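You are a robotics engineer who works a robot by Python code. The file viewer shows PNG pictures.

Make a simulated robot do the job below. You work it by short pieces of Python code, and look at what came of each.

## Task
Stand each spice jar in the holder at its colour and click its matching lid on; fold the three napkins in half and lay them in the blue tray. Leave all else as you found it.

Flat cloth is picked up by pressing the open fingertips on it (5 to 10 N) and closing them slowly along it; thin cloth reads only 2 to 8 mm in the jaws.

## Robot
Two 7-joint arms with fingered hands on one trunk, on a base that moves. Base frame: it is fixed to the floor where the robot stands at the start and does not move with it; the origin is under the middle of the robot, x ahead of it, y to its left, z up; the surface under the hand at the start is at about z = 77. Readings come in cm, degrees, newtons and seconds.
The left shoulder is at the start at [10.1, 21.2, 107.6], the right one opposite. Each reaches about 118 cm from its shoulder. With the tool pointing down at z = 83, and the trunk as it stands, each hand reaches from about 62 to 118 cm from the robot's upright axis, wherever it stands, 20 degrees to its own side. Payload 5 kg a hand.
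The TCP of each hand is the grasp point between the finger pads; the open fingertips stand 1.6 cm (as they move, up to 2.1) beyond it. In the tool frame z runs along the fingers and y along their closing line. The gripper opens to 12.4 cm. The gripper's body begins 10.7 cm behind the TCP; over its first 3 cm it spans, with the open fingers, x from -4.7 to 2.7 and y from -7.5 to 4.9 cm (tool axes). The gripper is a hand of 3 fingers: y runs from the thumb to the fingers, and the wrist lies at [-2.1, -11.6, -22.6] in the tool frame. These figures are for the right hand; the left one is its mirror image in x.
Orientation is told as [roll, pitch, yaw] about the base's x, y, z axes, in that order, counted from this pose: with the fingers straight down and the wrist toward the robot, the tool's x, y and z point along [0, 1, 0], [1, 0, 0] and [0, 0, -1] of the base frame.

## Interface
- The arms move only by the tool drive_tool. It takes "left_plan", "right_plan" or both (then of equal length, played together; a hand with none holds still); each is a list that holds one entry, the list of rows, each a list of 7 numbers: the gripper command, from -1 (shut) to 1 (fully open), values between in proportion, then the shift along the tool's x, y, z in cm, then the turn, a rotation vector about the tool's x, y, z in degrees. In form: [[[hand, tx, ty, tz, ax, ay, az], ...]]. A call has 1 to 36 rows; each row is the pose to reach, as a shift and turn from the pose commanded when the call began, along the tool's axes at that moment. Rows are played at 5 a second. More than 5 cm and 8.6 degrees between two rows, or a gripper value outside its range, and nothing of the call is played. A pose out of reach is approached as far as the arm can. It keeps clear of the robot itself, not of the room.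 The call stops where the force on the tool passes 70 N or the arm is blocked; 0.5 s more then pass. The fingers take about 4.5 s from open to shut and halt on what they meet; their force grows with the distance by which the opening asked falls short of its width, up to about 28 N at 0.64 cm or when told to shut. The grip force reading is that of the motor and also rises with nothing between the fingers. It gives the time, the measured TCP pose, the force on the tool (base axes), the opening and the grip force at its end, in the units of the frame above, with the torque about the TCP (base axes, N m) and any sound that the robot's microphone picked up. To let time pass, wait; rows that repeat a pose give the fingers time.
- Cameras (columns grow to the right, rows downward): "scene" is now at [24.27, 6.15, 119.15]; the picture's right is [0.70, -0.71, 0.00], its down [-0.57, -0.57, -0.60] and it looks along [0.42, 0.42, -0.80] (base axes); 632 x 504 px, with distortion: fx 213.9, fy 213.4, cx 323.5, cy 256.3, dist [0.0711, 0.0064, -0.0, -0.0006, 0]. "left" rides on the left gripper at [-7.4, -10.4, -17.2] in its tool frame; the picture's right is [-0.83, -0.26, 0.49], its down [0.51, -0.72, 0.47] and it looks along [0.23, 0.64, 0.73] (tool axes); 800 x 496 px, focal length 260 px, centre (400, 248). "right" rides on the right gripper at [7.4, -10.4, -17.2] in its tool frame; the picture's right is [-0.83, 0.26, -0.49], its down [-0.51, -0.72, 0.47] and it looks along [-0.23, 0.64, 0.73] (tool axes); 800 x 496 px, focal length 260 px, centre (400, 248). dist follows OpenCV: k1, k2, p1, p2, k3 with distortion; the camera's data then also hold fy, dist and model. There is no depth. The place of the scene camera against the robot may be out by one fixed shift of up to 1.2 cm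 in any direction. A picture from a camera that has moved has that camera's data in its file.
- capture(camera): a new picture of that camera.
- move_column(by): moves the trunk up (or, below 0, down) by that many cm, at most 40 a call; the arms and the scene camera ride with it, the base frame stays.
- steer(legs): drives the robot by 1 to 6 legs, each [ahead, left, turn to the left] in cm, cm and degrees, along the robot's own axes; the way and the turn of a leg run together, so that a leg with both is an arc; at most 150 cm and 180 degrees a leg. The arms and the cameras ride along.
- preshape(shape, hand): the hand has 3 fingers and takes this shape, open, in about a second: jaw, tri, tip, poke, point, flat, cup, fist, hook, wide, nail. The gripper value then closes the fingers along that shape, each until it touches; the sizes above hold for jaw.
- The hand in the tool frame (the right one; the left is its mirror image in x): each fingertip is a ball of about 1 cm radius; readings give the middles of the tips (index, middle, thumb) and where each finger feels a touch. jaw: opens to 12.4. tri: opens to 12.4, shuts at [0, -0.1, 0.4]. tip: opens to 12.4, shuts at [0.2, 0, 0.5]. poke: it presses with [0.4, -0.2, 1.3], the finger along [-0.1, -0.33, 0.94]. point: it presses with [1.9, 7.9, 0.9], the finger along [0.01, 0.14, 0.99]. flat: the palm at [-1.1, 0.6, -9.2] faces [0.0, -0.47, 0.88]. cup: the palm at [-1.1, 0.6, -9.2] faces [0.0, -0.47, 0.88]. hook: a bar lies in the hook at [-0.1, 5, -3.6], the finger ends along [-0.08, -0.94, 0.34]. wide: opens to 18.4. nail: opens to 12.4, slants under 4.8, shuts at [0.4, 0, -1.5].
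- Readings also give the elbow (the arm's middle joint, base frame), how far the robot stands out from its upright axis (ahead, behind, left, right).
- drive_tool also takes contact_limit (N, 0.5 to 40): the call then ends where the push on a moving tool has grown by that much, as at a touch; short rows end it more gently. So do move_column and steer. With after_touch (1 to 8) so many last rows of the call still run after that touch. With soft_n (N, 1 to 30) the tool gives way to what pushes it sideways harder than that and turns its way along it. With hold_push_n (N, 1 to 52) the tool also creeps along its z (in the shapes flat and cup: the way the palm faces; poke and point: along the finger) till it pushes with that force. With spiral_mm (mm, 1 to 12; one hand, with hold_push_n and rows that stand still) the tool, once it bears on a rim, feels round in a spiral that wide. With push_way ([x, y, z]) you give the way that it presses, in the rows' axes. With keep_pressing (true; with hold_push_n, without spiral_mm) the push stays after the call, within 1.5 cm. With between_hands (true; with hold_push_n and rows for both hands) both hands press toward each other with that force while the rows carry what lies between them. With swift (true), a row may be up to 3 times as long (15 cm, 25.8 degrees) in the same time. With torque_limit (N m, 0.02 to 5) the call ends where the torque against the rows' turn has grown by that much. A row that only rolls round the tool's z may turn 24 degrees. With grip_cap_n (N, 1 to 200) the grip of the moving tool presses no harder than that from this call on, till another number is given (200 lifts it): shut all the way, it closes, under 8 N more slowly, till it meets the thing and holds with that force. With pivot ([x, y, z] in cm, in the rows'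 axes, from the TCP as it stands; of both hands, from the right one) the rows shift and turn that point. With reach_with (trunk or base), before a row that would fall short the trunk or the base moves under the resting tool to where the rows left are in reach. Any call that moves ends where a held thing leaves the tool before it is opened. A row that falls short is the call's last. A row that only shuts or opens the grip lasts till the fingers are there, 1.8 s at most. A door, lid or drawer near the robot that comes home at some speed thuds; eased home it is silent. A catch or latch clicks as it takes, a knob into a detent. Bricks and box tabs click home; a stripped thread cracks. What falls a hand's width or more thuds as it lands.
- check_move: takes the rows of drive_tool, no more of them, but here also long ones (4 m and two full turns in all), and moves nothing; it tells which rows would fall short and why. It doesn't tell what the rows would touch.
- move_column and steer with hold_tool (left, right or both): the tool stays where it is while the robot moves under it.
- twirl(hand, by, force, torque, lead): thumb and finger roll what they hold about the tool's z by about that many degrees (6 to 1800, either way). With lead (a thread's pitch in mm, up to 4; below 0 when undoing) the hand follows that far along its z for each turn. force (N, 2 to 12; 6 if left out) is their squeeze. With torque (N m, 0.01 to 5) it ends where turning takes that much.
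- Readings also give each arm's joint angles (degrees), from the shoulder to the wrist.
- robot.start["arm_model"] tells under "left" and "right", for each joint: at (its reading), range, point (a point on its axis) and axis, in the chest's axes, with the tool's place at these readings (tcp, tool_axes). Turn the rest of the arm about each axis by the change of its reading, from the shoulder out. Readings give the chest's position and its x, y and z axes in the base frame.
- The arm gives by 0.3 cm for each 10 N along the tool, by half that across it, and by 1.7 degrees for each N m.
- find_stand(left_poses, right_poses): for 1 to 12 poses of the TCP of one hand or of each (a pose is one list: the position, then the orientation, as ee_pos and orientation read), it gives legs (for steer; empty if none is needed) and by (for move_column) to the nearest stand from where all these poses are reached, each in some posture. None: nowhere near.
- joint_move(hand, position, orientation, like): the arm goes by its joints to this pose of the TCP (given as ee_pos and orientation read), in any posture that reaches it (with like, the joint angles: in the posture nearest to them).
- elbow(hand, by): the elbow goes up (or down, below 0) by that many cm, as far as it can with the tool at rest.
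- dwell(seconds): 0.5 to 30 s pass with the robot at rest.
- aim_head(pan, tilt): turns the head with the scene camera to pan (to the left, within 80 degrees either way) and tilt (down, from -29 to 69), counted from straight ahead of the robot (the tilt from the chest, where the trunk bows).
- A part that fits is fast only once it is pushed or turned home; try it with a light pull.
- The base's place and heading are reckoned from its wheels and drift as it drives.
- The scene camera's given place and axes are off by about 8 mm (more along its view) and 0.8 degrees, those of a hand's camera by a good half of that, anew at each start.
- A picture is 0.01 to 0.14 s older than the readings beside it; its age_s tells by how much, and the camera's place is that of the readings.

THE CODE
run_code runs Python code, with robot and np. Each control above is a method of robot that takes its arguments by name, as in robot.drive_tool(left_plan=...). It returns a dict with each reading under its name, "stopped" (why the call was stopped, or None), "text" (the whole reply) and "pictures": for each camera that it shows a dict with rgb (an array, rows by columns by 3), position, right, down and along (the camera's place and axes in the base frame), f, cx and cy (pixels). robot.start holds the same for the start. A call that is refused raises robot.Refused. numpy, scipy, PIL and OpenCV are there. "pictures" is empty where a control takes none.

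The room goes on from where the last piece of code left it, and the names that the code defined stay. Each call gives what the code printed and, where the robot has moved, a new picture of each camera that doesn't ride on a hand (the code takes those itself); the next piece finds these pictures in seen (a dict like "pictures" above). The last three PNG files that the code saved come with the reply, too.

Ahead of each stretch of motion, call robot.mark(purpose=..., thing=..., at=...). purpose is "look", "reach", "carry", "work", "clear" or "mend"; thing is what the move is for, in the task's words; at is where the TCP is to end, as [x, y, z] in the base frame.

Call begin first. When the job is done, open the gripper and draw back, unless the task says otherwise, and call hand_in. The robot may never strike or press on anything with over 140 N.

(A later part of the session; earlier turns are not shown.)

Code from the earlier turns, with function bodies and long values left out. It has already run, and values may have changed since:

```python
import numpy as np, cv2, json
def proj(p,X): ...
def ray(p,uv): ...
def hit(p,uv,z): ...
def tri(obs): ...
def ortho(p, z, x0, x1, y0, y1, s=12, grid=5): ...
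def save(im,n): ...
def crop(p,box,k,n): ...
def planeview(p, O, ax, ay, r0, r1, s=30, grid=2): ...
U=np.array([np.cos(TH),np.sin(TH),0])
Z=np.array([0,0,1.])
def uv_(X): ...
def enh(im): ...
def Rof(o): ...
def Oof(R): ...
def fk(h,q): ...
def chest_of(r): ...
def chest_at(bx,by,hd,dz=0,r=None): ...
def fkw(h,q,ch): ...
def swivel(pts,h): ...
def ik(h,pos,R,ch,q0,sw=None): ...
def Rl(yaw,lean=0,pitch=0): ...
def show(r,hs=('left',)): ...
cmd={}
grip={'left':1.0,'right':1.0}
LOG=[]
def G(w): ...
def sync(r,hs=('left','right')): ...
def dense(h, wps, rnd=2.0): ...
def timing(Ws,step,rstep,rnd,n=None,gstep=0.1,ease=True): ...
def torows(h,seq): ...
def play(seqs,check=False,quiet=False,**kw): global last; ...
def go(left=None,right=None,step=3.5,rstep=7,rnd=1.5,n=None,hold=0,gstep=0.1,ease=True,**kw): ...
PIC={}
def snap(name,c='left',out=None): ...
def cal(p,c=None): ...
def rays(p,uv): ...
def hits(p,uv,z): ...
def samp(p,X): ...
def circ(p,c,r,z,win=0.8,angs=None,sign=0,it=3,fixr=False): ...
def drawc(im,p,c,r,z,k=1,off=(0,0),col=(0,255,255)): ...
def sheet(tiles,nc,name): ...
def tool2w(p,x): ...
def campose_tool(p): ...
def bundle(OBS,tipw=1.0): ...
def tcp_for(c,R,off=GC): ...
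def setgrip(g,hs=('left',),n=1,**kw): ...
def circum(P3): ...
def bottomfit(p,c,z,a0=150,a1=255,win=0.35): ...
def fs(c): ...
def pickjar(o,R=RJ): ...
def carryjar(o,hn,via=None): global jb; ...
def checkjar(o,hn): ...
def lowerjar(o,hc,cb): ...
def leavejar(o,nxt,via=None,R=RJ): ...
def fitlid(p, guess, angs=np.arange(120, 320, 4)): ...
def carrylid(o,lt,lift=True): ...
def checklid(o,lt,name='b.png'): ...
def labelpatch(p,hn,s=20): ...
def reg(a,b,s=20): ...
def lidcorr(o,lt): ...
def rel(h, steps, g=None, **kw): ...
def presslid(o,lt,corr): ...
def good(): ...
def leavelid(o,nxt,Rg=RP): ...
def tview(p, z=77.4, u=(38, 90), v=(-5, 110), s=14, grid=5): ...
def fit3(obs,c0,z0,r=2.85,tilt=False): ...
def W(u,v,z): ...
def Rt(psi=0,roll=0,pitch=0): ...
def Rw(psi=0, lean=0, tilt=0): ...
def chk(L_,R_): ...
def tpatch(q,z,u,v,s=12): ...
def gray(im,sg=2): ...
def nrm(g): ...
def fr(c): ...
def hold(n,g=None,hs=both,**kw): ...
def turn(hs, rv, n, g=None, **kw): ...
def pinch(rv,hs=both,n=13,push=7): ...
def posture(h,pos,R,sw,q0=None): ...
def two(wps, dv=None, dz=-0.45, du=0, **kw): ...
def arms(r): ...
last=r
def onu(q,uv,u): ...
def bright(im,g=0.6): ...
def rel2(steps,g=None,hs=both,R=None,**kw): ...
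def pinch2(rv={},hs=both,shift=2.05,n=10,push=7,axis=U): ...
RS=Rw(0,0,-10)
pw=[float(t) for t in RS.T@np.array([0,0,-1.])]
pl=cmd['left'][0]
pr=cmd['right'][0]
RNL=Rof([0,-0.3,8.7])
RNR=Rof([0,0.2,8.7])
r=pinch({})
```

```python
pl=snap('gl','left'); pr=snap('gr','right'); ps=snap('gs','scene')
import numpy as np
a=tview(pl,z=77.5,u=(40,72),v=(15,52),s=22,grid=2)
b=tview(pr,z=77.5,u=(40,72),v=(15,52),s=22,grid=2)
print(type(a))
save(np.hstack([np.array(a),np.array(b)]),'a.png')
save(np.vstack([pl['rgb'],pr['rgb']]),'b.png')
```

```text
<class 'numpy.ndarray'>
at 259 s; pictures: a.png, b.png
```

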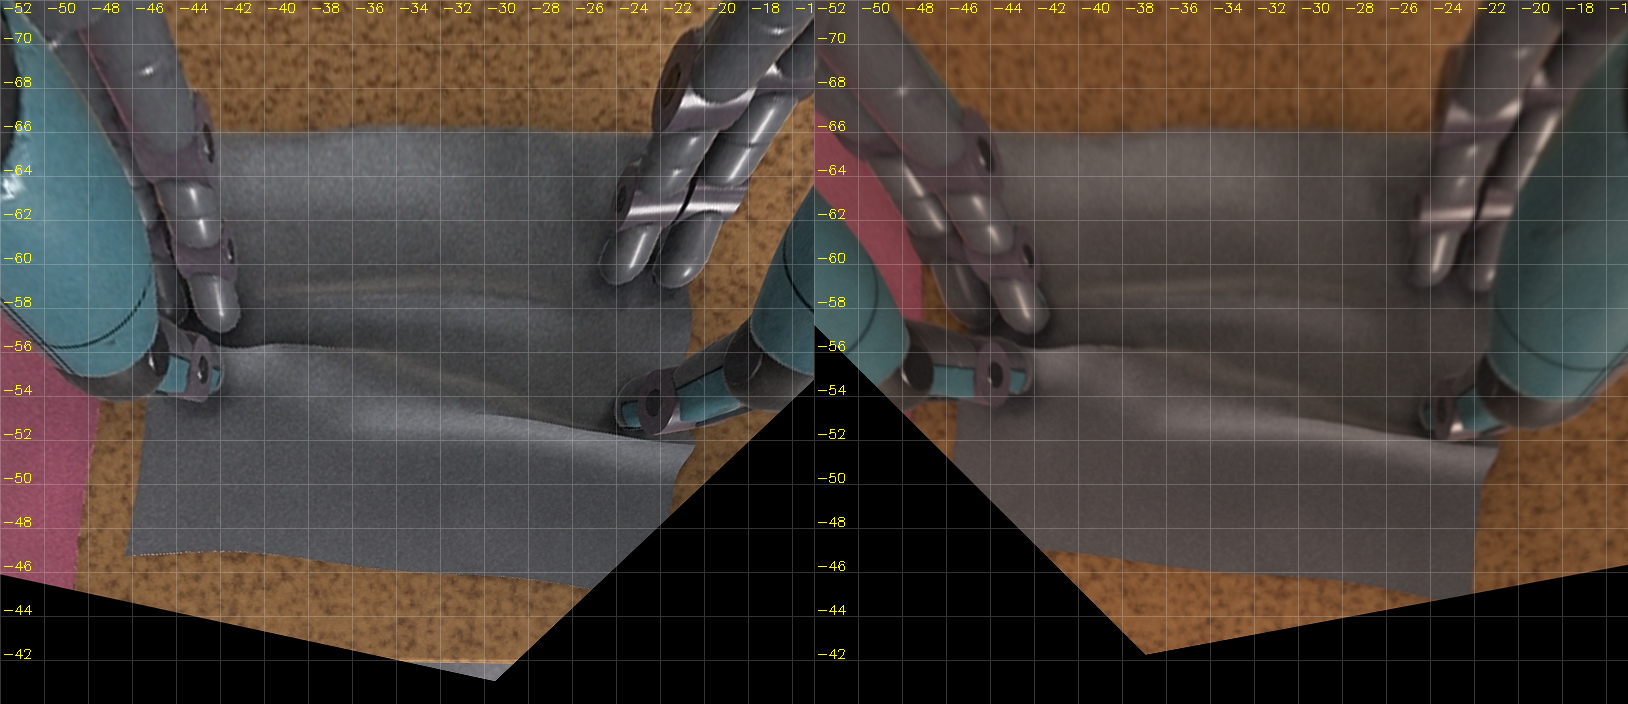

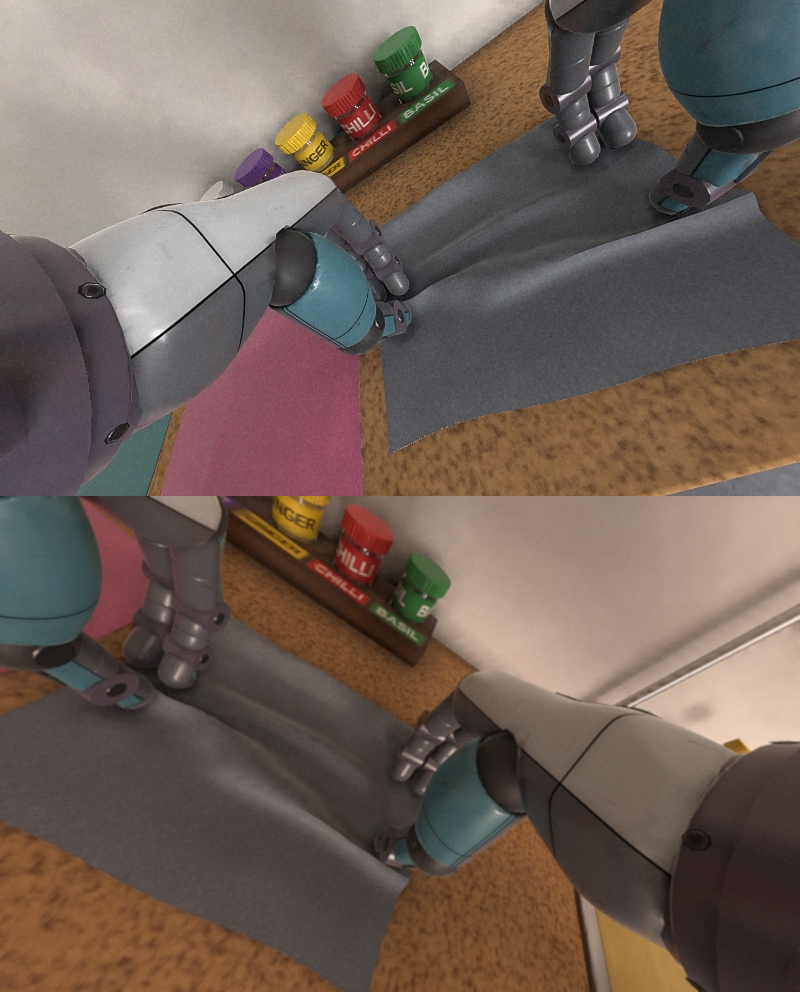

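```python
r=robot.capture(camera='left'); print(r['text'])
for i,x in enumerate(LOG[-4:]):
    print('-----',i); print('\n'.join(l for l in x['text'].split('\n') if any(k in l for k in ['clock','ee_pos','force','width','tips','touch','stopped'])))
# the first, good pinch
for i,x in enumerate(LOG):
    if x['left_width']<0.9 and x['right_width']<0.9: 
        print(i,x['clock'],uv_(x['left_ee_pos']),uv_(x['right_ee_pos']),x['left_width'],x['right_width'],x['left_grasp_force'],x['left_contact_force'],x['right_contact_force'],x['left_fingertips'],x['right_fingertips'])
```

```text
taken
----- 0
clock: 254.2
left_ee_pos: [51.29, 50.05, 81.44]
left_contact_force: [0.0, 0.0, 0.3]
left_width: 4.57
left_grasp_force: 0.0
left_fingertips: [[-0.77, 3.22, 0.53], [1.6, 3.19, 0.47], [0.03, -3.33, 0.42]]
right_ee_pos: [53.84, 31.78, 80.94]
right_contact_force: [-0.1, 0.2, -0.7]
right_width: 4.46
right_grasp_force: 0.2
right_fingertips: [[0.9, 3.25, 0.55], [-1.53, 3.17, 0.5], [0.02, -3.26, 0.38]]
----- 1
clock: 255.6
left_ee_pos: [48.79, 50.48, 79.34]
left_contact_force: [0.2, 0.0, 0.4]
left_width: 4.54
left_grasp_force: 0.1
left_fingertips: [[-0.77, 3.22, 0.53], [1.6, 3.19, 0.47], [0.03, -3.33, 0.42]]
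right_ee_pos: [51.32, 31.84, 78.92]
right_contact_force: [0.1, 0.2, -0.6]
right_width: 4.39
right_grasp_force: 0.0
right_fingertips: [[0.87, 3.21, 0.49], [-1.53, 3.17, 0.5], [0.02, -3.26, 0.38]]
----- 2
clock: 256.9
left_ee_pos: [48.77, 50.5, 78.94]
left_contact_force: [-0.1, 0.9, 8.5]
left_mean force: [0.13, 0.48, 4.81]
left_width: 4.61
left_grasp_force: 0.0
left_fingertips: [[-0.77, 3.22, 0.53], [1.6, 3.19, 0.47], [0.03, -3.27, 0.26]]
left_touch: [[-1.37, 3.33, 1.63], -, [-0.53, -3.79, 1.56]]
right_ee_pos: [51.35, 31.89, 78.63]
right_contact_force: [0.8, -0.6, 7.6]
right_mean force: [0.93, -0.25, 4.93]
right_width: 4.5
right_grasp_force: 0.2
right_fingertips: [[0.8, 3.23, 0.47], [-1.5, 3.27, 0.37], [0.02, -3.26, 0.38]]
right_touch: [[1.39, 3.38, 1.62], -, [0.38, -3.74, 1.57]]
----- 3
clock: 258.4
left_ee_pos: [48.8, 50.49, 78.78]
left_contact_force: [0.4, 0.0, 0.5]
left_mean force: [0.55, 0.39, 5.5]
left_width: 2.27
left_grasp_force: 13.6
left_fingertips: [[-0.82, 1.43, 0.15], [1.65, 1.95, 0.29], [-0.07, -0.95, -0.1]]
right_ee_pos: [51.53, 31.91, 78.62]
right_contact_force: [0.8, 0.7, 3.9]
right_mean force: [1.44, -0.11, 6.21]
right_width: 3.78
right_grasp_force: 0.1
right_fingertips: [[0.71, 3.05, 0.5], [-1.51, 2.76, 0.5], [0.1, -2.94, 0.28]]
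stopped in row 3 (right hand): the held thing left the tool; the commanded pose is now the measured one
84 193.6 [55.76 42.07 78.84] [55.68 23.02 78.36] 0.5 0.5 27.8 [1.8, 0.4, 6.9] [2.7, -2.3, 8.0] [[-0.71, 1.1, 0.44], [1.53, 0.82, 0.2], [0.04, -0.58, 0.09]] [[0.96, 0.85, 0.26], [-1.52, 0.93, 0.27], [0.04, -0.15, -0.06]]
85 197.2 [56.3  42.03 95.96] [56.2  23.15 95.49] 0.32 0.4 27.9 [0.0, -0.1, -0.1] [0.5, 0.1, -0.5] [[-0.71, 1.1, 0.44], [1.53, 0.82, 0.2], [0.16, -0.61, 0.04]] [[0.79, 0.89, 0.36], [-1.59, 0.84, 0.34], [-0.02, -0.13, 0.02]]
86 202.0 [63.14 82.08 96.36] [62.94 63.09 96.2 ] 0.32 0.4 28.5 [0.5, -0.4, -0.1] [0.1, 0.4, -0.9] [[-0.71, 1.1, 0.44], [1.53, 0.82, 0.2], [0.1, -0.47, 0.08]] [[0.79, 0.89, 0.36], [-1.59, 0.84, 0.34], [-0.02, -0.13, 0.02]]
87 206.7 [79.65 93.63 96.18] [79.36 74.82 96.09] 0.32 0.4 28.3 [0.3, -0.4, 0.4] [0.2, 0.5, -1.0] [[-0.71, 1.1, 0.44], [1.67, 0.8, 0.23], [0.1, -0.47, 0.08]] [[1.07, 0.86, 0.49], [-1.59, 0.84, 0.34], [-0.02, -0.07, -0.02]]
88 211.3 [79.01 93.67 87.91] [78.69 74.83 87.56] 0.32 0.4 28.0 [0.3, -0.3, -0.1] [0.5, 0.3, -0.9] [[-0.71, 1.1, 0.44], [1.67, 0.8, 0.23], [0.1, -0.47, 0.08]] [[1.07, 0.86, 0.49], [-1.59, 0.84, 0.34], [-0.02, -0.07, -0.02]]
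89 214.4 [63.64 93.68 93.03] [63.32 74.77 92.78] 0.25 0.4 27.8 [0.4, -0.6, 0.0] [-0.1, 0.4, -0.9] [[-0.85, 0.83, 0.34], [1.54, 0.89, 0.31], [0.1, -0.47, 0.08]] [[1.07, 0.86, 0.49], [-1.59, 0.84, 0.34], [-0.02, -0.07, -0.02]]
90 219.3 [81.51 93.6  82.49] [81.29 74.74 82.26] 0.25 0.4 28.2 [0.9, -1.0, 0.3] [0.0, 0.5, -0.3] [[-0.85, 0.83, 0.34], [1.54, 0.89, 0.31], [0.1, -0.47, 0.08]] [[1.07, 0.86, 0.49], [-1.59, 0.84, 0.34], [-0.02, -0.07, -0.02]]
91 224.8 [54.99 41.96 93.03] [54.97 22.93 92.58] 0.25 0.4 27.9 [0.1, -0.5, 0.0] [-0.1, 0.3, -0.4] [[-0.85, 0.83, 0.34], [1.54, 0.89, 0.31], [0.09, -0.34, 0.08]] [[1.07, 0.86, 0.49], [-1.59, 0.84, 0.34], [-0.02, -0.07, -0.02]]
92 228.8 [68.34 41.86 80.37] [68.28 22.98 79.97] 0.25 0.4 28.0 [0.5, -1.3, 0.5] [0.1, 1.0, -0.3] [[-0.85, 0.83, 0.34], [1.54, 0.89, 0.31], [0.09, -0.34, 0.08]] [[1.07, 0.86, 0.49], [-1.59, 0.84, 0.34], [-0.02, -0.07, -0.02]]
100 246.0 [53.37 41.92 78.85] [53.59 23.02 78.6 ] 0.43 0.22 27.7 [2.8, -2.8, 7.0] [4.7, 2.6, 7.8] [[-0.96, 1.08, 0.39], [1.6, 0.67, 0.19], [-0.05, 0.24, -0.14]] [[0.97, 0.97, 0.46], [-1.47, 0.56, 0.19], [-0.03, 0.08, -0.09]]
101 247.4 [53.97 42.01 83.54] [54.14 23.15 83.2 ] 0.22 0.0 0.0 [0.0, 0.0, 0.3] [0.3, 0.3, -0.8] [[-0.96, 1.08, 0.39], [1.47, 0.58, 0.18], [0.15, 0.16, -0.02]] [[1.44, 0.47, 0.33], [-1.52, 0.42, 0.25], [0.03, 0.44, -0.11]]
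at 259 s; pictures: none, as the robot has not moved
```

```python
ks=list(PIC.keys()); print(ks[-10:])
for k in ks[-10:]:
    p=PIC[k]; print(k,p['cam'],uv_(p['position']))
prev=[k for k in ks if PIC[k]['cam']=='left'][-2]
prevr=[k for k in ks if PIC[k]['cam']=='right'][-2]
print(prev,prevr)
a=tview(PIC[prev],z=77.5,u=(40,72),v=(15,52),s=22,grid=2)
b=tview(PIC[prevr],z=77.5,u=(40,72),v=(15,52),s=22,grid=2)
save(np.hstack([a,b]),'a.png')
save(tview(ps,z=77.5,u=(40,72),v=(15,52),s=22,grid=2),'b.png')
```

```text
['m6L', 'm6R', 'S6', 'm7L', 'm7R', 'm8L', 'm8R', 'gl', 'gr', 'gs']
m6L left [ 43.75  34.62 100.61]
m6R right [ 43.76  30.52 100.3 ]
S6 scene [ 18.58  28.51 135.47]
m7L left [ 51.05  34.46 100.04]
m7R right [50.8  30.63 99.54]
m8L left [45.42 35.39 95.8 ]
m8R right [45.27 30.92 95.75]
gl left [45.39 35.38 95.89]
gr right [45.31 30.91 95.75]
gs scene [ 18.55  28.49 135.42]
m8L m8R
at 259 s; pictures: a.png, b.png
```

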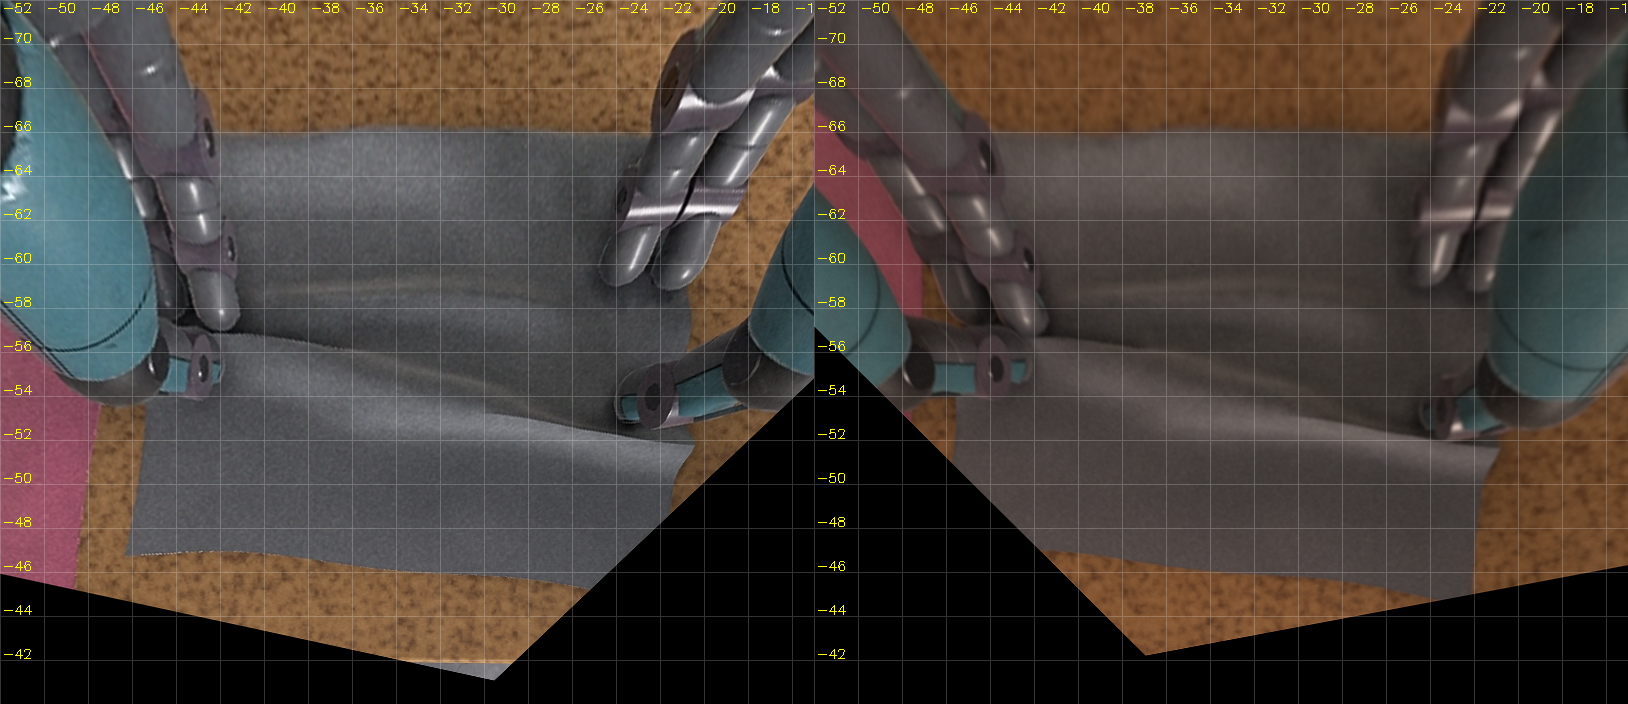

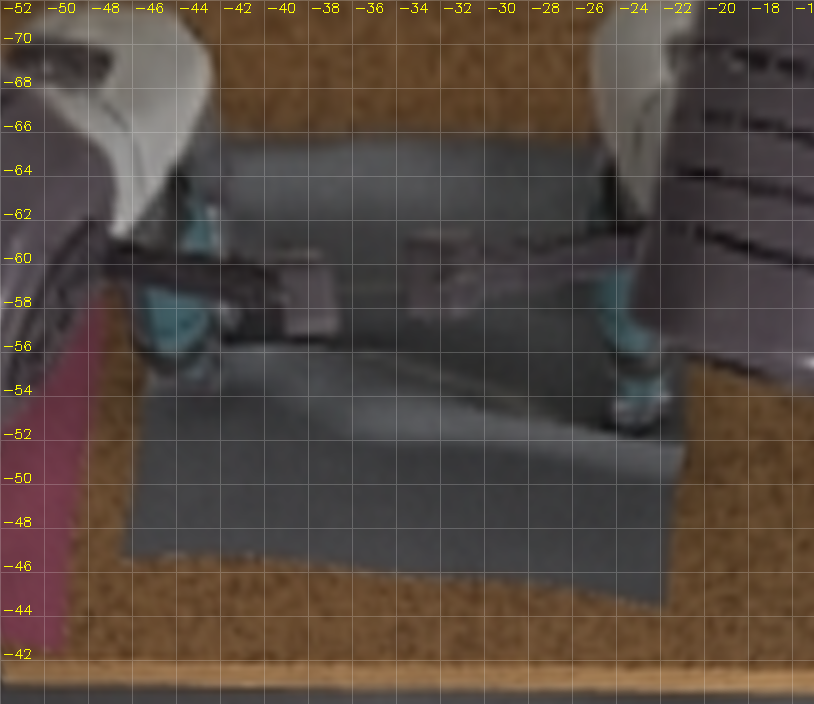

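```python
a=tview(PIC['m7L'],z=77.5,u=(40,72),v=(15,52),s=22,grid=2)
b=tview(PIC['m7R'],z=77.5,u=(40,72),v=(15,52),s=22,grid=2)
save(np.hstack([a,b]),'a.png')
a=tview(PIC['m6L'],z=77.5,u=(40,72),v=(15,52),s=22,grid=2)
b=tview(PIC['S6'],z=77.5,u=(40,72),v=(15,52),s=22,grid=2)
save(np.hstack([a,b]),'b.png')
```

```text
at 259 s; pictures: a.png, b.png
```

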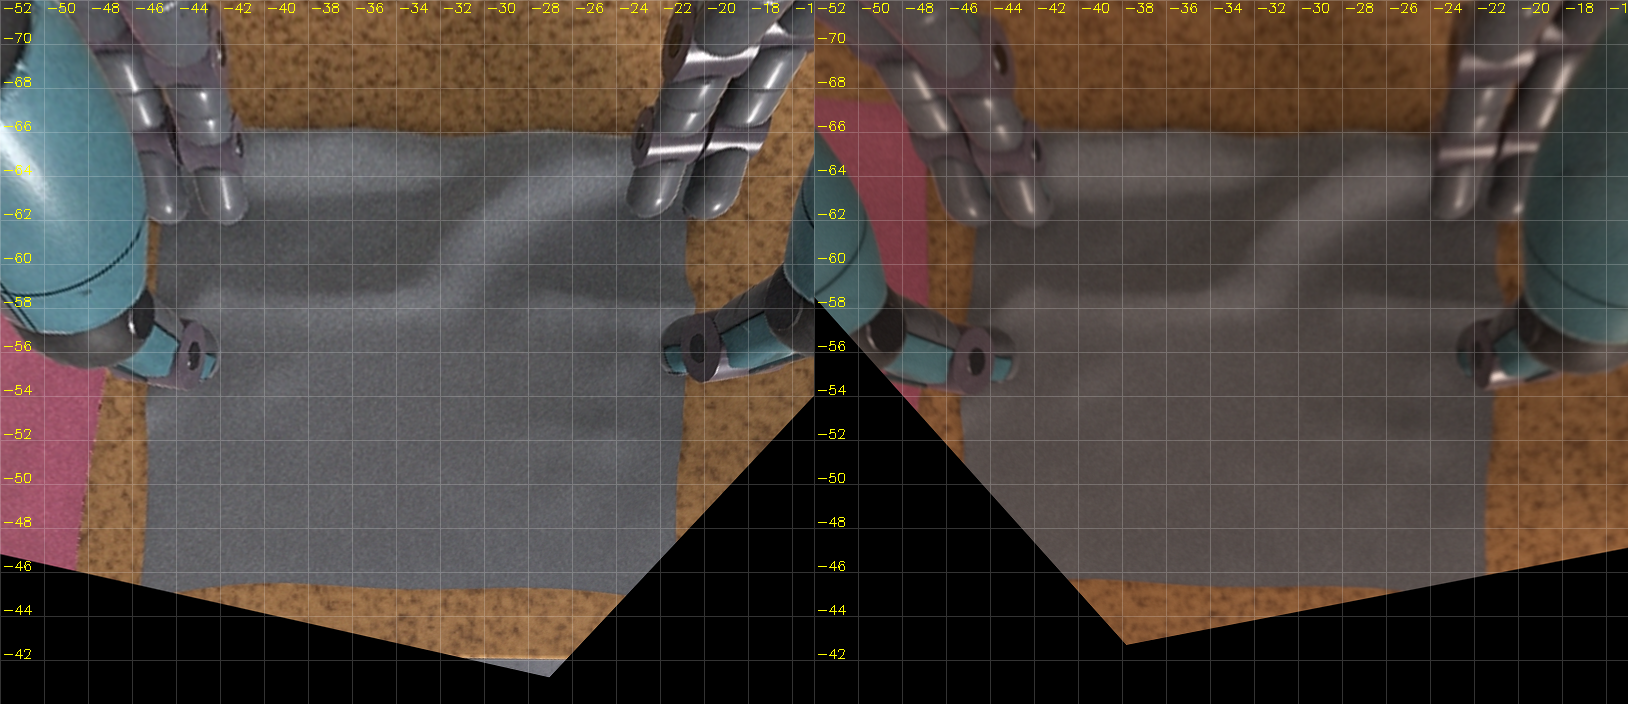

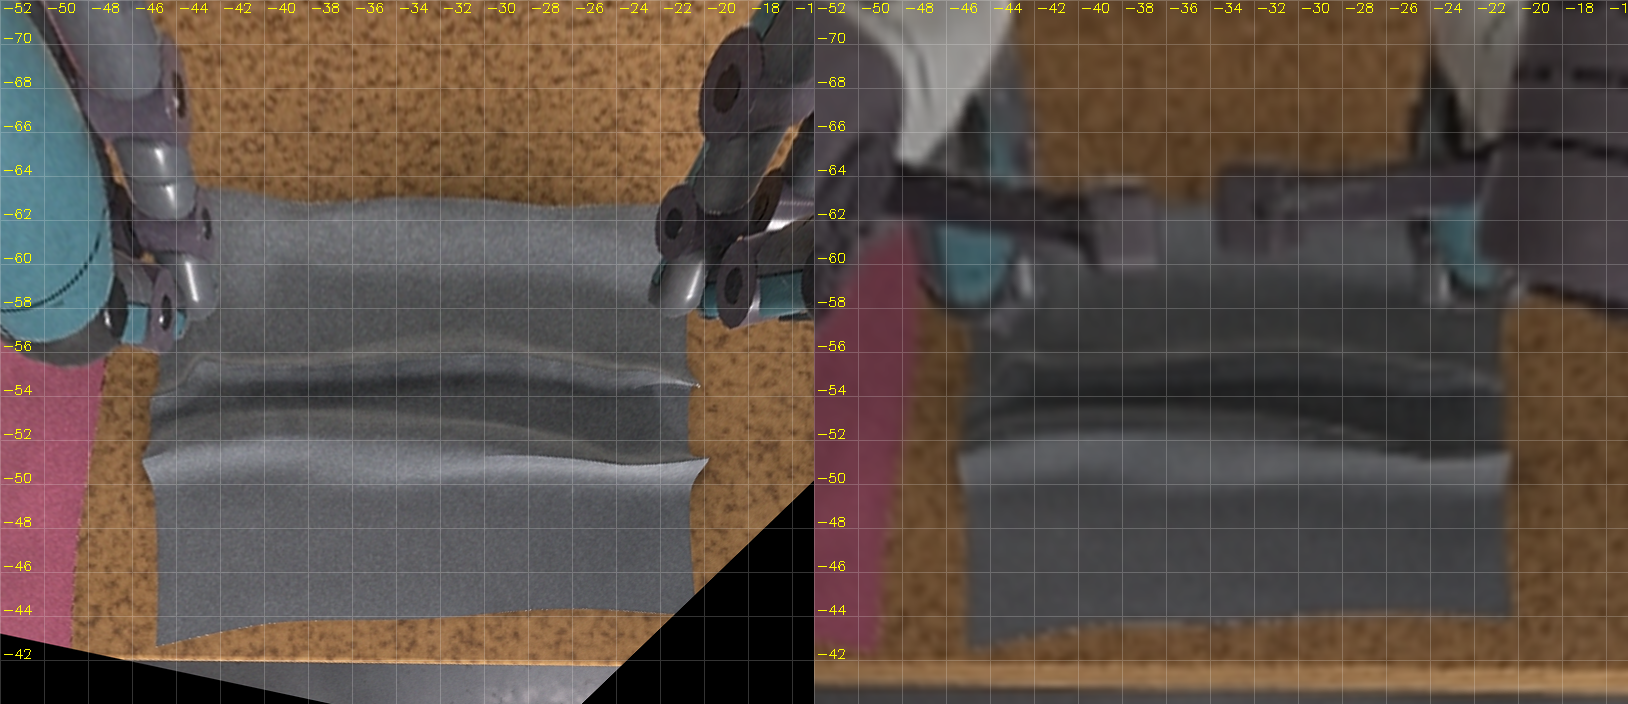

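```python
def enh(im,lo=None,hi=None):
    g=cv2.GaussianBlur(im.astype(np.float32),(0,0),1.5).mean(2)
    lo=np.percentile(g,2) if lo is None else lo; hi=np.percentile(g,98) if hi is None else hi
    return np.clip((g-lo)/(hi-lo)*255,0,255).astype(np.uint8)
a=tview(PIC['m6L'],z=77.5,u=(41,65),v=(19,48),s=45,grid=1)
save(a,'a.png')
a=tview(PIC['gl'],z=77.5,u=(43,67),v=(19,48),s=45,grid=1)
save(a,'b.png')
print(ks)
```

```text
['L0', 'R0', 'S0', 'L1', 'L2', 'L3', 'L4', 'L5', 'L6', 'S1', 'L7', 'shallot_g', 'shallot_h', 'shallot_in', 'ginger_g', 'ginger_h', 'ginger_in', 'chilli_g', 'chilli_h', 'chilli_in', 'basil_g', 'basil_h', 'basil_in', 'white_h', 'tmp', 'white_g', 'white_l', 'white_t', 'white_p', 'white_u', 'purple_o', 'purple_g', 'purple_h', 'purple_p', 'purple_u', 'yellow_o', 'yellow_g', 'yellow_h', 'yellow_p', 'yellow_u', 'red_o', 'red_g', 'red_h', 'red_p', 'red_u', 'green_o', 'green_g', 'green_h', 'green_p', 'S2', 'green_x', 'green_y', 'green_z', 'S3', 'green_w', 'green_v', 'green_u', 'n1L', 'n1R', 'S4', 'n2L', 'n2R', 'n3L', 'n3R', 'S5', 'n4L', 'n4R', 'n5L', 'n5R', 'n6L', 'n6R', 'n7L', 'n7R', 'n8L', 'n8R', 'm1L', 'm1R', 'm2L', 'm2R', 'm3L', 'm3R', 'm4L', 'm4R', 'm5L', 'm5R', 'm6L', 'm6R', 'S6', 'm7L', 'm7R', 'm8L', 'm8R', 'gl', 'gr', 'gs']
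at 259 s; pictures: a.png, b.png
```

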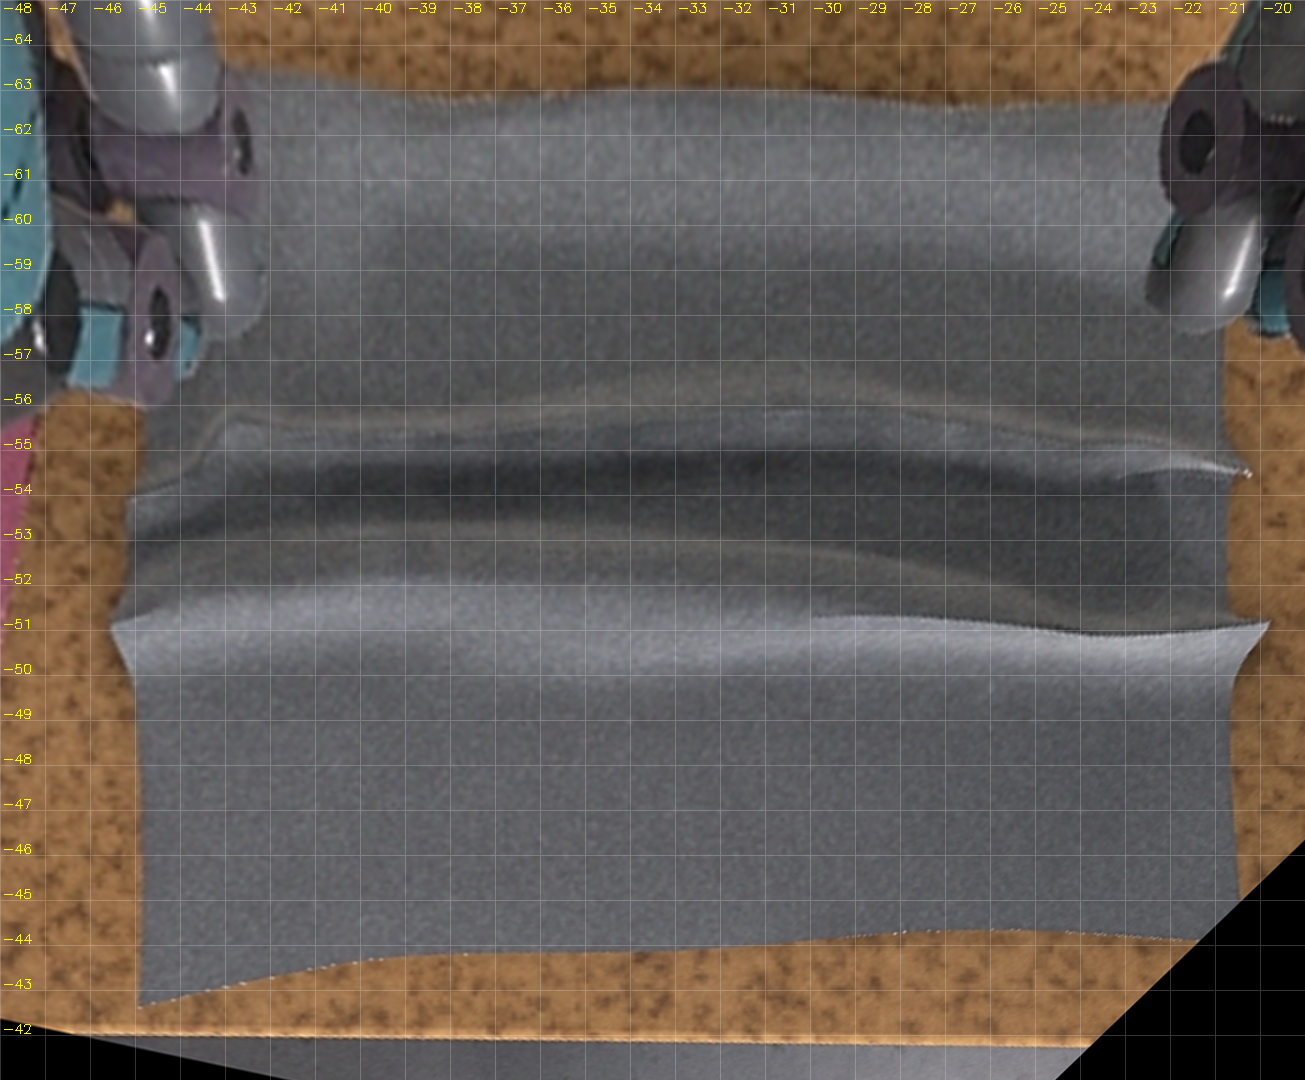

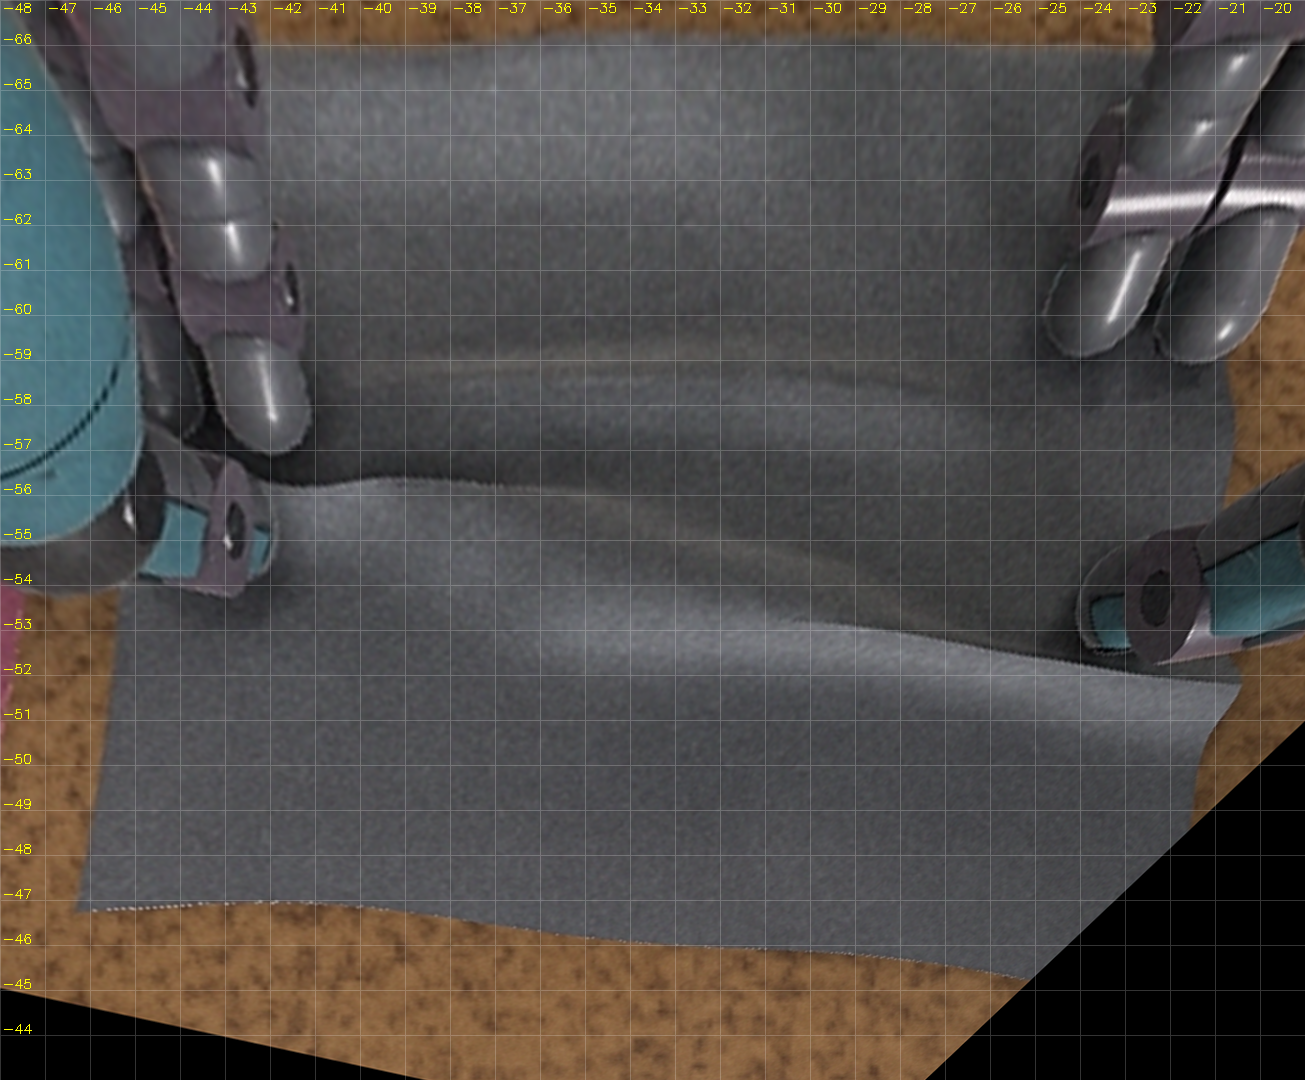

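```python
ims=[tview(PIC[k],z=77.5,u=(40,72),v=(15,52),s=14,grid=2) for k in ['n1L','n2L','m1L','m2L','m3L','m4L','m5L','m6L','m7L']]
for im,k in zip(ims,['n1L','n2L','m1L','m2L','m3L','m4L','m5L','m6L','m7L']): cv2.putText(im,k,(30,40),0,0.9,(255,255,255),2)
save(np.vstack([np.hstack(ims[i*3:i*3+3]) for i in range(3)]),'a.png')
for i in range(80,len(LOG)):
    x=LOG[i]; print(i,x['clock'],uv_(x['left_ee_pos']),x['left_orientation'],x['left_width'],x['left_contact_force'],'|',uv_(x['right_ee_pos']),x['right_width'],x['right_contact_force'],x['stopped'])
```

```text
80 185.5 [55.71 42.21 81.05] [0.2, -1.6, 8.3] 4.61 [0.0, -0.3, 0.1] | [55.7  23.18 81.03] 4.61 [0.0, -0.4, -0.4] None
81 186.6 [55.69 42.16 79.63] [0.2, -1.5, 8.3] 4.61 [0.1, 0.0, 0.2] | [55.61 23.04 79.21] 4.64 [0.0, -0.2, -0.5] None
82 187.8 [55.69 42.12 78.97] [0.2, -1.4, 8.2] 4.64 [-0.4, -0.1, 7.7] | [55.56 23.1  78.6 ] 4.68 [-0.1, -0.3, 8.1] None
83 188.9 [55.74 42.14 78.95] [0.1, 0.1, 8.2] 4.39 [-0.6, -0.4, 7.2] | [55.6  23.14 78.55] 4.54 [0.3, -0.1, 5.5] None
84 193.6 [55.76 42.07 78.84] [-0.1, -0.2, 8.7] 0.5 [1.8, 0.4, 6.9] | [55.68 23.02 78.36] 0.5 [2.7, -2.3, 8.0] None
85 197.2 [56.3  42.03 95.96] [0.6, 0.5, 8.6] 0.32 [0.0, -0.1, -0.1] | [56.2  23.15 95.49] 0.4 [0.5, 0.1, -0.5] None
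86 202.0 [63.14 82.08 96.36] [1.9, -25.8, 17.5] 0.32 [0.5, -0.4, -0.1] | [62.94 63.09 96.2 ] 0.4 [0.1, 0.4, -0.9] None
87 206.7 [79.65 93.63 96.18] [-3.2, -45.6, 22.9] 0.32 [0.3, -0.4, 0.4] | [79.36 74.82 96.09] 0.4 [0.2, 0.5, -1.0] None
88 211.3 [79.01 93.67 87.91] [-3.3, -45.6, 23.0] 0.32 [0.3, -0.3, -0.1] | [78.69 74.83 87.56] 0.4 [0.5, 0.3, -0.9] None
89 214.4 [63.64 93.68 93.03] [0.9, -30.9, 20.4] 0.25 [0.4, -0.6, 0.0] | [63.32 74.77 92.78] 0.4 [-0.1, 0.4, -0.9] None
90 219.3 [81.51 93.6  82.49] [0.9, -30.9, 20.4] 0.25 [0.9, -1.0, 0.3] | [81.29 74.74 82.26] 0.4 [0.0, 0.5, -0.3] None
91 224.8 [54.99 41.96 93.03] [-0.2, -3.3, 8.8] 0.25 [0.1, -0.5, 0.0] | [54.97 22.93 92.58] 0.4 [-0.1, 0.3, -0.4] None
92 228.8 [68.34 41.86 80.37] [-0.1, -12.2, 8.7] 0.25 [0.5, -1.3, 0.5] | [68.28 22.98 79.97] 0.4 [0.1, 1.0, -0.3] None
93 232.3 [68.33 41.92 82.37] [-0.1, -12.3, 8.7] 3.24 [0.2, -0.3, 0.3] | [68.3  22.98 81.89] 3.17 [0.8, 0.2, -0.5] None
94 234.0 [61.79 41.62 79.79] [-0.2, -10.3, 8.7] 3.24 [0.4, -0.3, 0.6] | [61.13 23.15 79.37] 3.17 [0.1, 0.0, -0.5] None
95 234.7 [61.77 41.62 79.5 ] [-0.2, -10.3, 8.7] 3.24 [0.3, -0.1, 0.6] | [61.21 23.13 79.15] 3.17 [0.9, 0.3, -0.6] None
96 237.6 [49.72 41.71 79.48] [-0.4, -10.3, 8.9] 3.46 [7.2, 0.6, 12.2] | [49.39 23.19 79.29] 3.53 [8.6, 1.9, 13.1] None
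97 239.9 [49.56 41.63 80.91] [-0.2, -10.3, 8.7] 3.28 [0.4, -0.3, 0.4] | [49.1  23.2  80.74] 3.28 [0.4, 0.2, -0.4] None
98 242.0 [55.37 42.   79.24] [-0.3, 0.1, 8.7] 3.28 [0.0, -0.3, 0.2] | [55.44 23.13 78.86] 3.24 [0.3, -0.2, -0.4] None
99 243.1 [55.34 41.97 78.96] [-0.3, 0.0, 8.7] 3.31 [0.1, 0.4, 8.1] | [55.48 23.15 78.63] 3.28 [0.7, -0.7, 7.5] None
100 246.0 [53.37 41.92 78.85] [-0.4, -0.2, 8.8] 0.43 [2.8, -2.8, 7.0] | [53.59 23.02 78.6 ] 0.22 [4.7, 2.6, 7.8] None
101 247.4 [53.97 42.01 83.54] [0.6, 0.4, 8.7] 0.22 [0.0, 0.0, 0.3] | [54.14 23.15 83.2 ] 0.0 [0.3, 0.3, -0.8] stopped in row 4 (right hand): the held thing left the tool; the commanded pose is now the measured one
102 250.4 [55.   41.66 79.69] [0.1, 10.0, 8.7] 4.32 [-0.3, 0.0, 0.5] | [54.78 23.28 79.27] 4.14 [-0.2, 0.0, -0.6] None
103 251.2 [55.01 41.66 79.48] [0.0, 9.8, 8.7] 4.36 [0.5, 0.3, 3.0] | [54.77 23.3  79.14] 4.14 [1.3, -0.2, 4.7] None
104 253.1 [59.11 41.66 79.55] [0.0, 9.8, 8.6] 4.46 [-3.1, -0.8, 5.1] | [58.75 23.33 79.07] 4.39 [-4.0, -0.5, 4.5] None
105 254.2 [58.27 41.72 81.44] [0.1, 10.0, 8.7] 4.57 [0.0, 0.0, 0.3] | [58.03 23.27 80.94] 4.46 [-0.1, 0.2, -0.7] None
106 255.6 [55.86 42.52 79.34] [-0.1, -0.1, 8.6] 4.54 [0.2, 0.0, 0.4] | [55.55 23.71 78.92] 4.39 [0.1, 0.2, -0.6] None
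107 256.9 [55.85 42.54 78.94] [-0.3, -0.5, 8.7] 4.61 [-0.1, 0.9, 8.5] | [55.58 23.76 78.63] 4.5 [0.8, -0.6, 7.6] None
108 258.4 [55.88 42.53 78.78] [-0.2, -0.4, 8.6] 2.27 [0.4, 0.0, 0.5] | [55.76 23.75 78.62] 3.78 [0.8, 0.7, 3.9] stopped in row 3 (right hand): the held thing left the tool; the commanded pose is now the measured one
at 259 s; pictures: a.png
```

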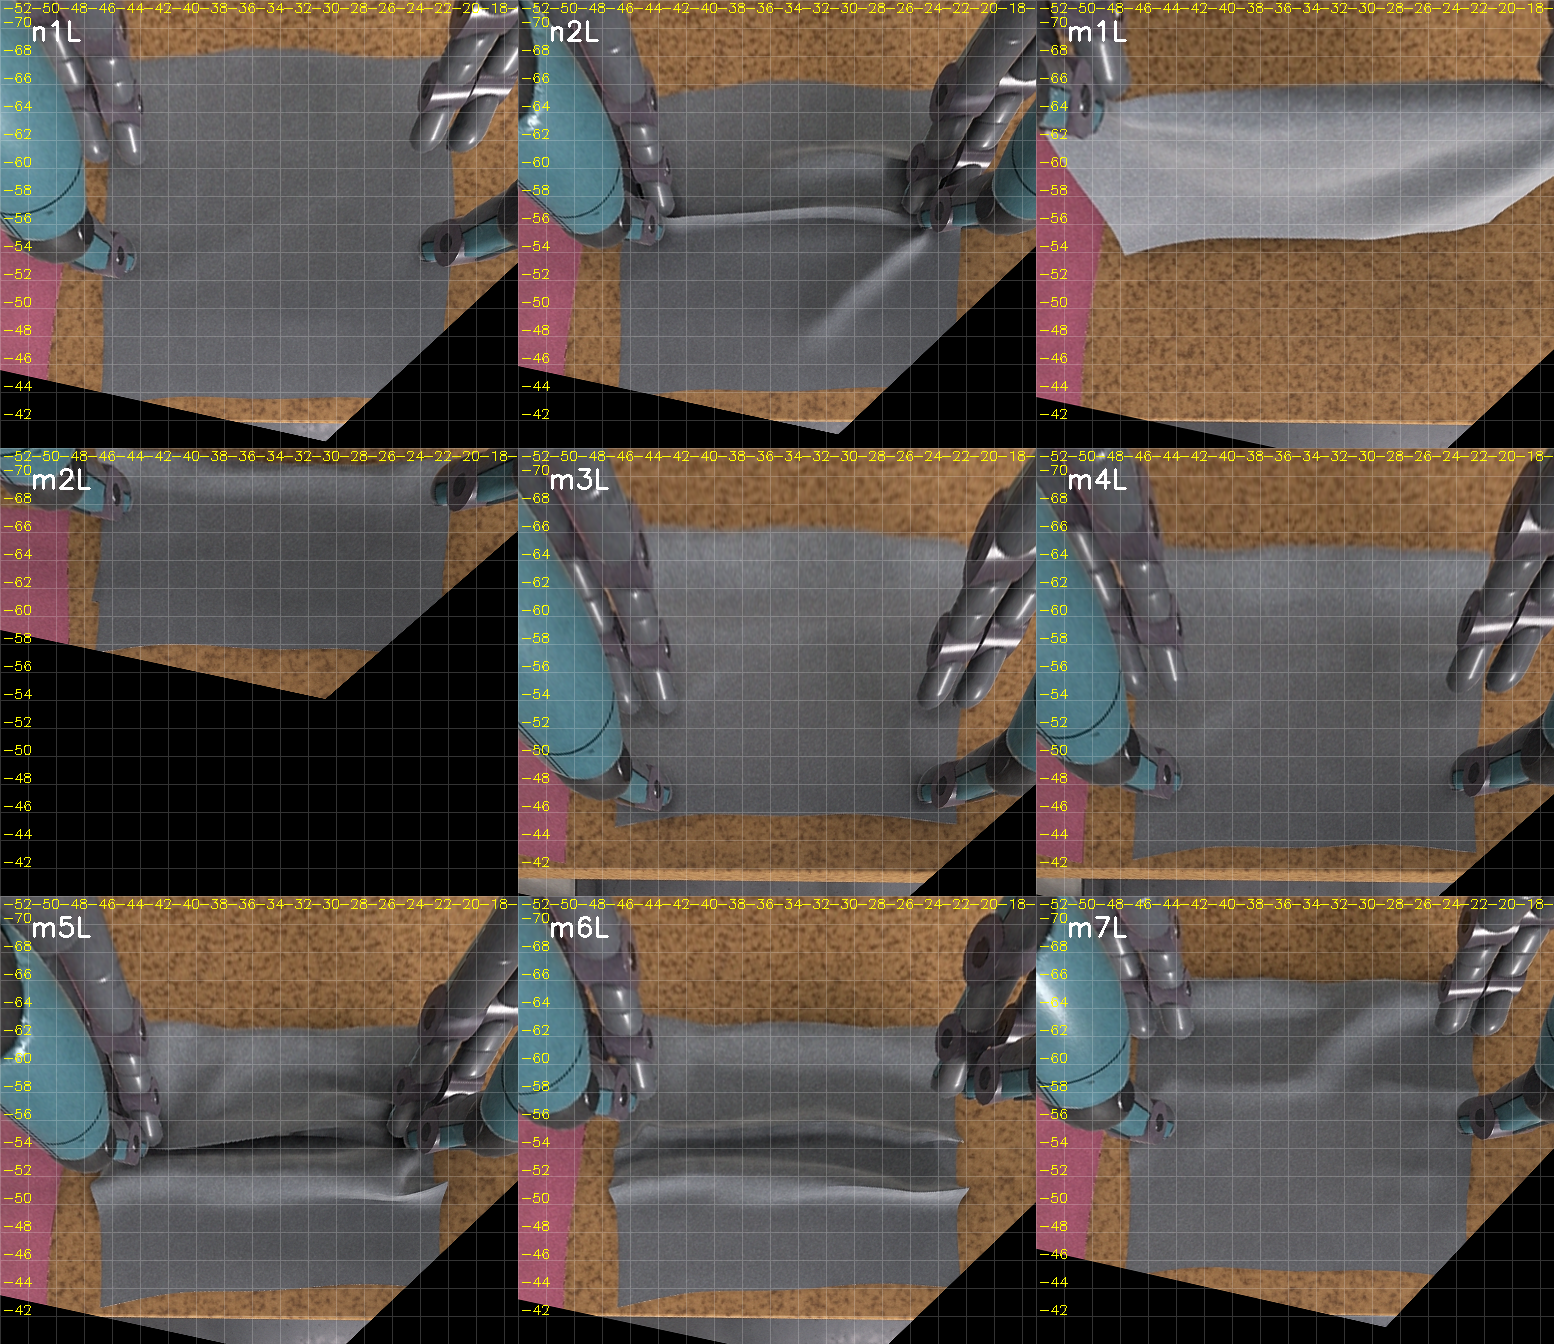

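```python
grip['left']=G(1.5); grip['right']=G(3.8)
robot.mark(purpose='mend',thing='grey napkin',at=list(W(58.1,42.4,79.7)))
r=go(left=[(W(55.9,42.5,79.2),RNL,G(3.0)),(W(56.3,42.5,80.3),RNL,G(4.5)),(W(58.1,42.4,80.3),RNL,G(4.5))],
     right=[(W(55.76,23.75,79.1),RNR,G(4.0)),(W(55.9,23.75,79.9),RNR,G(4.5)),(W(56.6,23.7,79.9),RNR,G(4.5))],step=0.8,rnd=0.4,gstep=0.08,hold=1)
pl=snap('g2l','left'); pr=snap('g2r','right')
a=tview(pl,z=77.5,u=(40,72),v=(15,52),s=22,grid=2)
b=tview(pr,z=77.5,u=(40,72),v=(15,52),s=22,grid=2)
save(np.hstack([a,b]),'a.png')
```

```text
left target [51.02 50.7  80.3 ] [ 0.  -0.3  8.7] rows 11 err 0.04
right target [52.36 31.99 79.9 ] [0.  0.2 8.7] rows 11 err 0.10
t 261.5 stopped: None
  left ee_pos=[51.05, 50.69, 80.32] orientation=[-0.2, -0.3, 8.6] contact_force=[0.2, 0.0, 0.5] moment=[0.02, 0.09, 0.02] width=4.36 grasp_force=0.1 joint angles=[42.1, 26.5, -24.2, 126.9, 11.7, -93.9, 35.1] elbow=[6.3, 71.2, 80.89]
  right ee_pos=[52.36, 31.96, 79.8] orientation=[-0.1, 0.3, 8.8] contact_force=[-0.1, -0.3, -0.7] moment=[0.07, -0.07, 0.0] width=4.36 grasp_force=0.0 joint angles=[81.0, 39.7, -76.4, 124.7, 24.4, -88.6, 77.2] elbow=[36.4, -15.81, 99.31]
   + left joints allow a turn about the tool's z of [240.0, -40.0]
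   + right joints allow a turn about the tool's z of [40.0, -250.0]
at 262 s; pictures: scene, a.png
```

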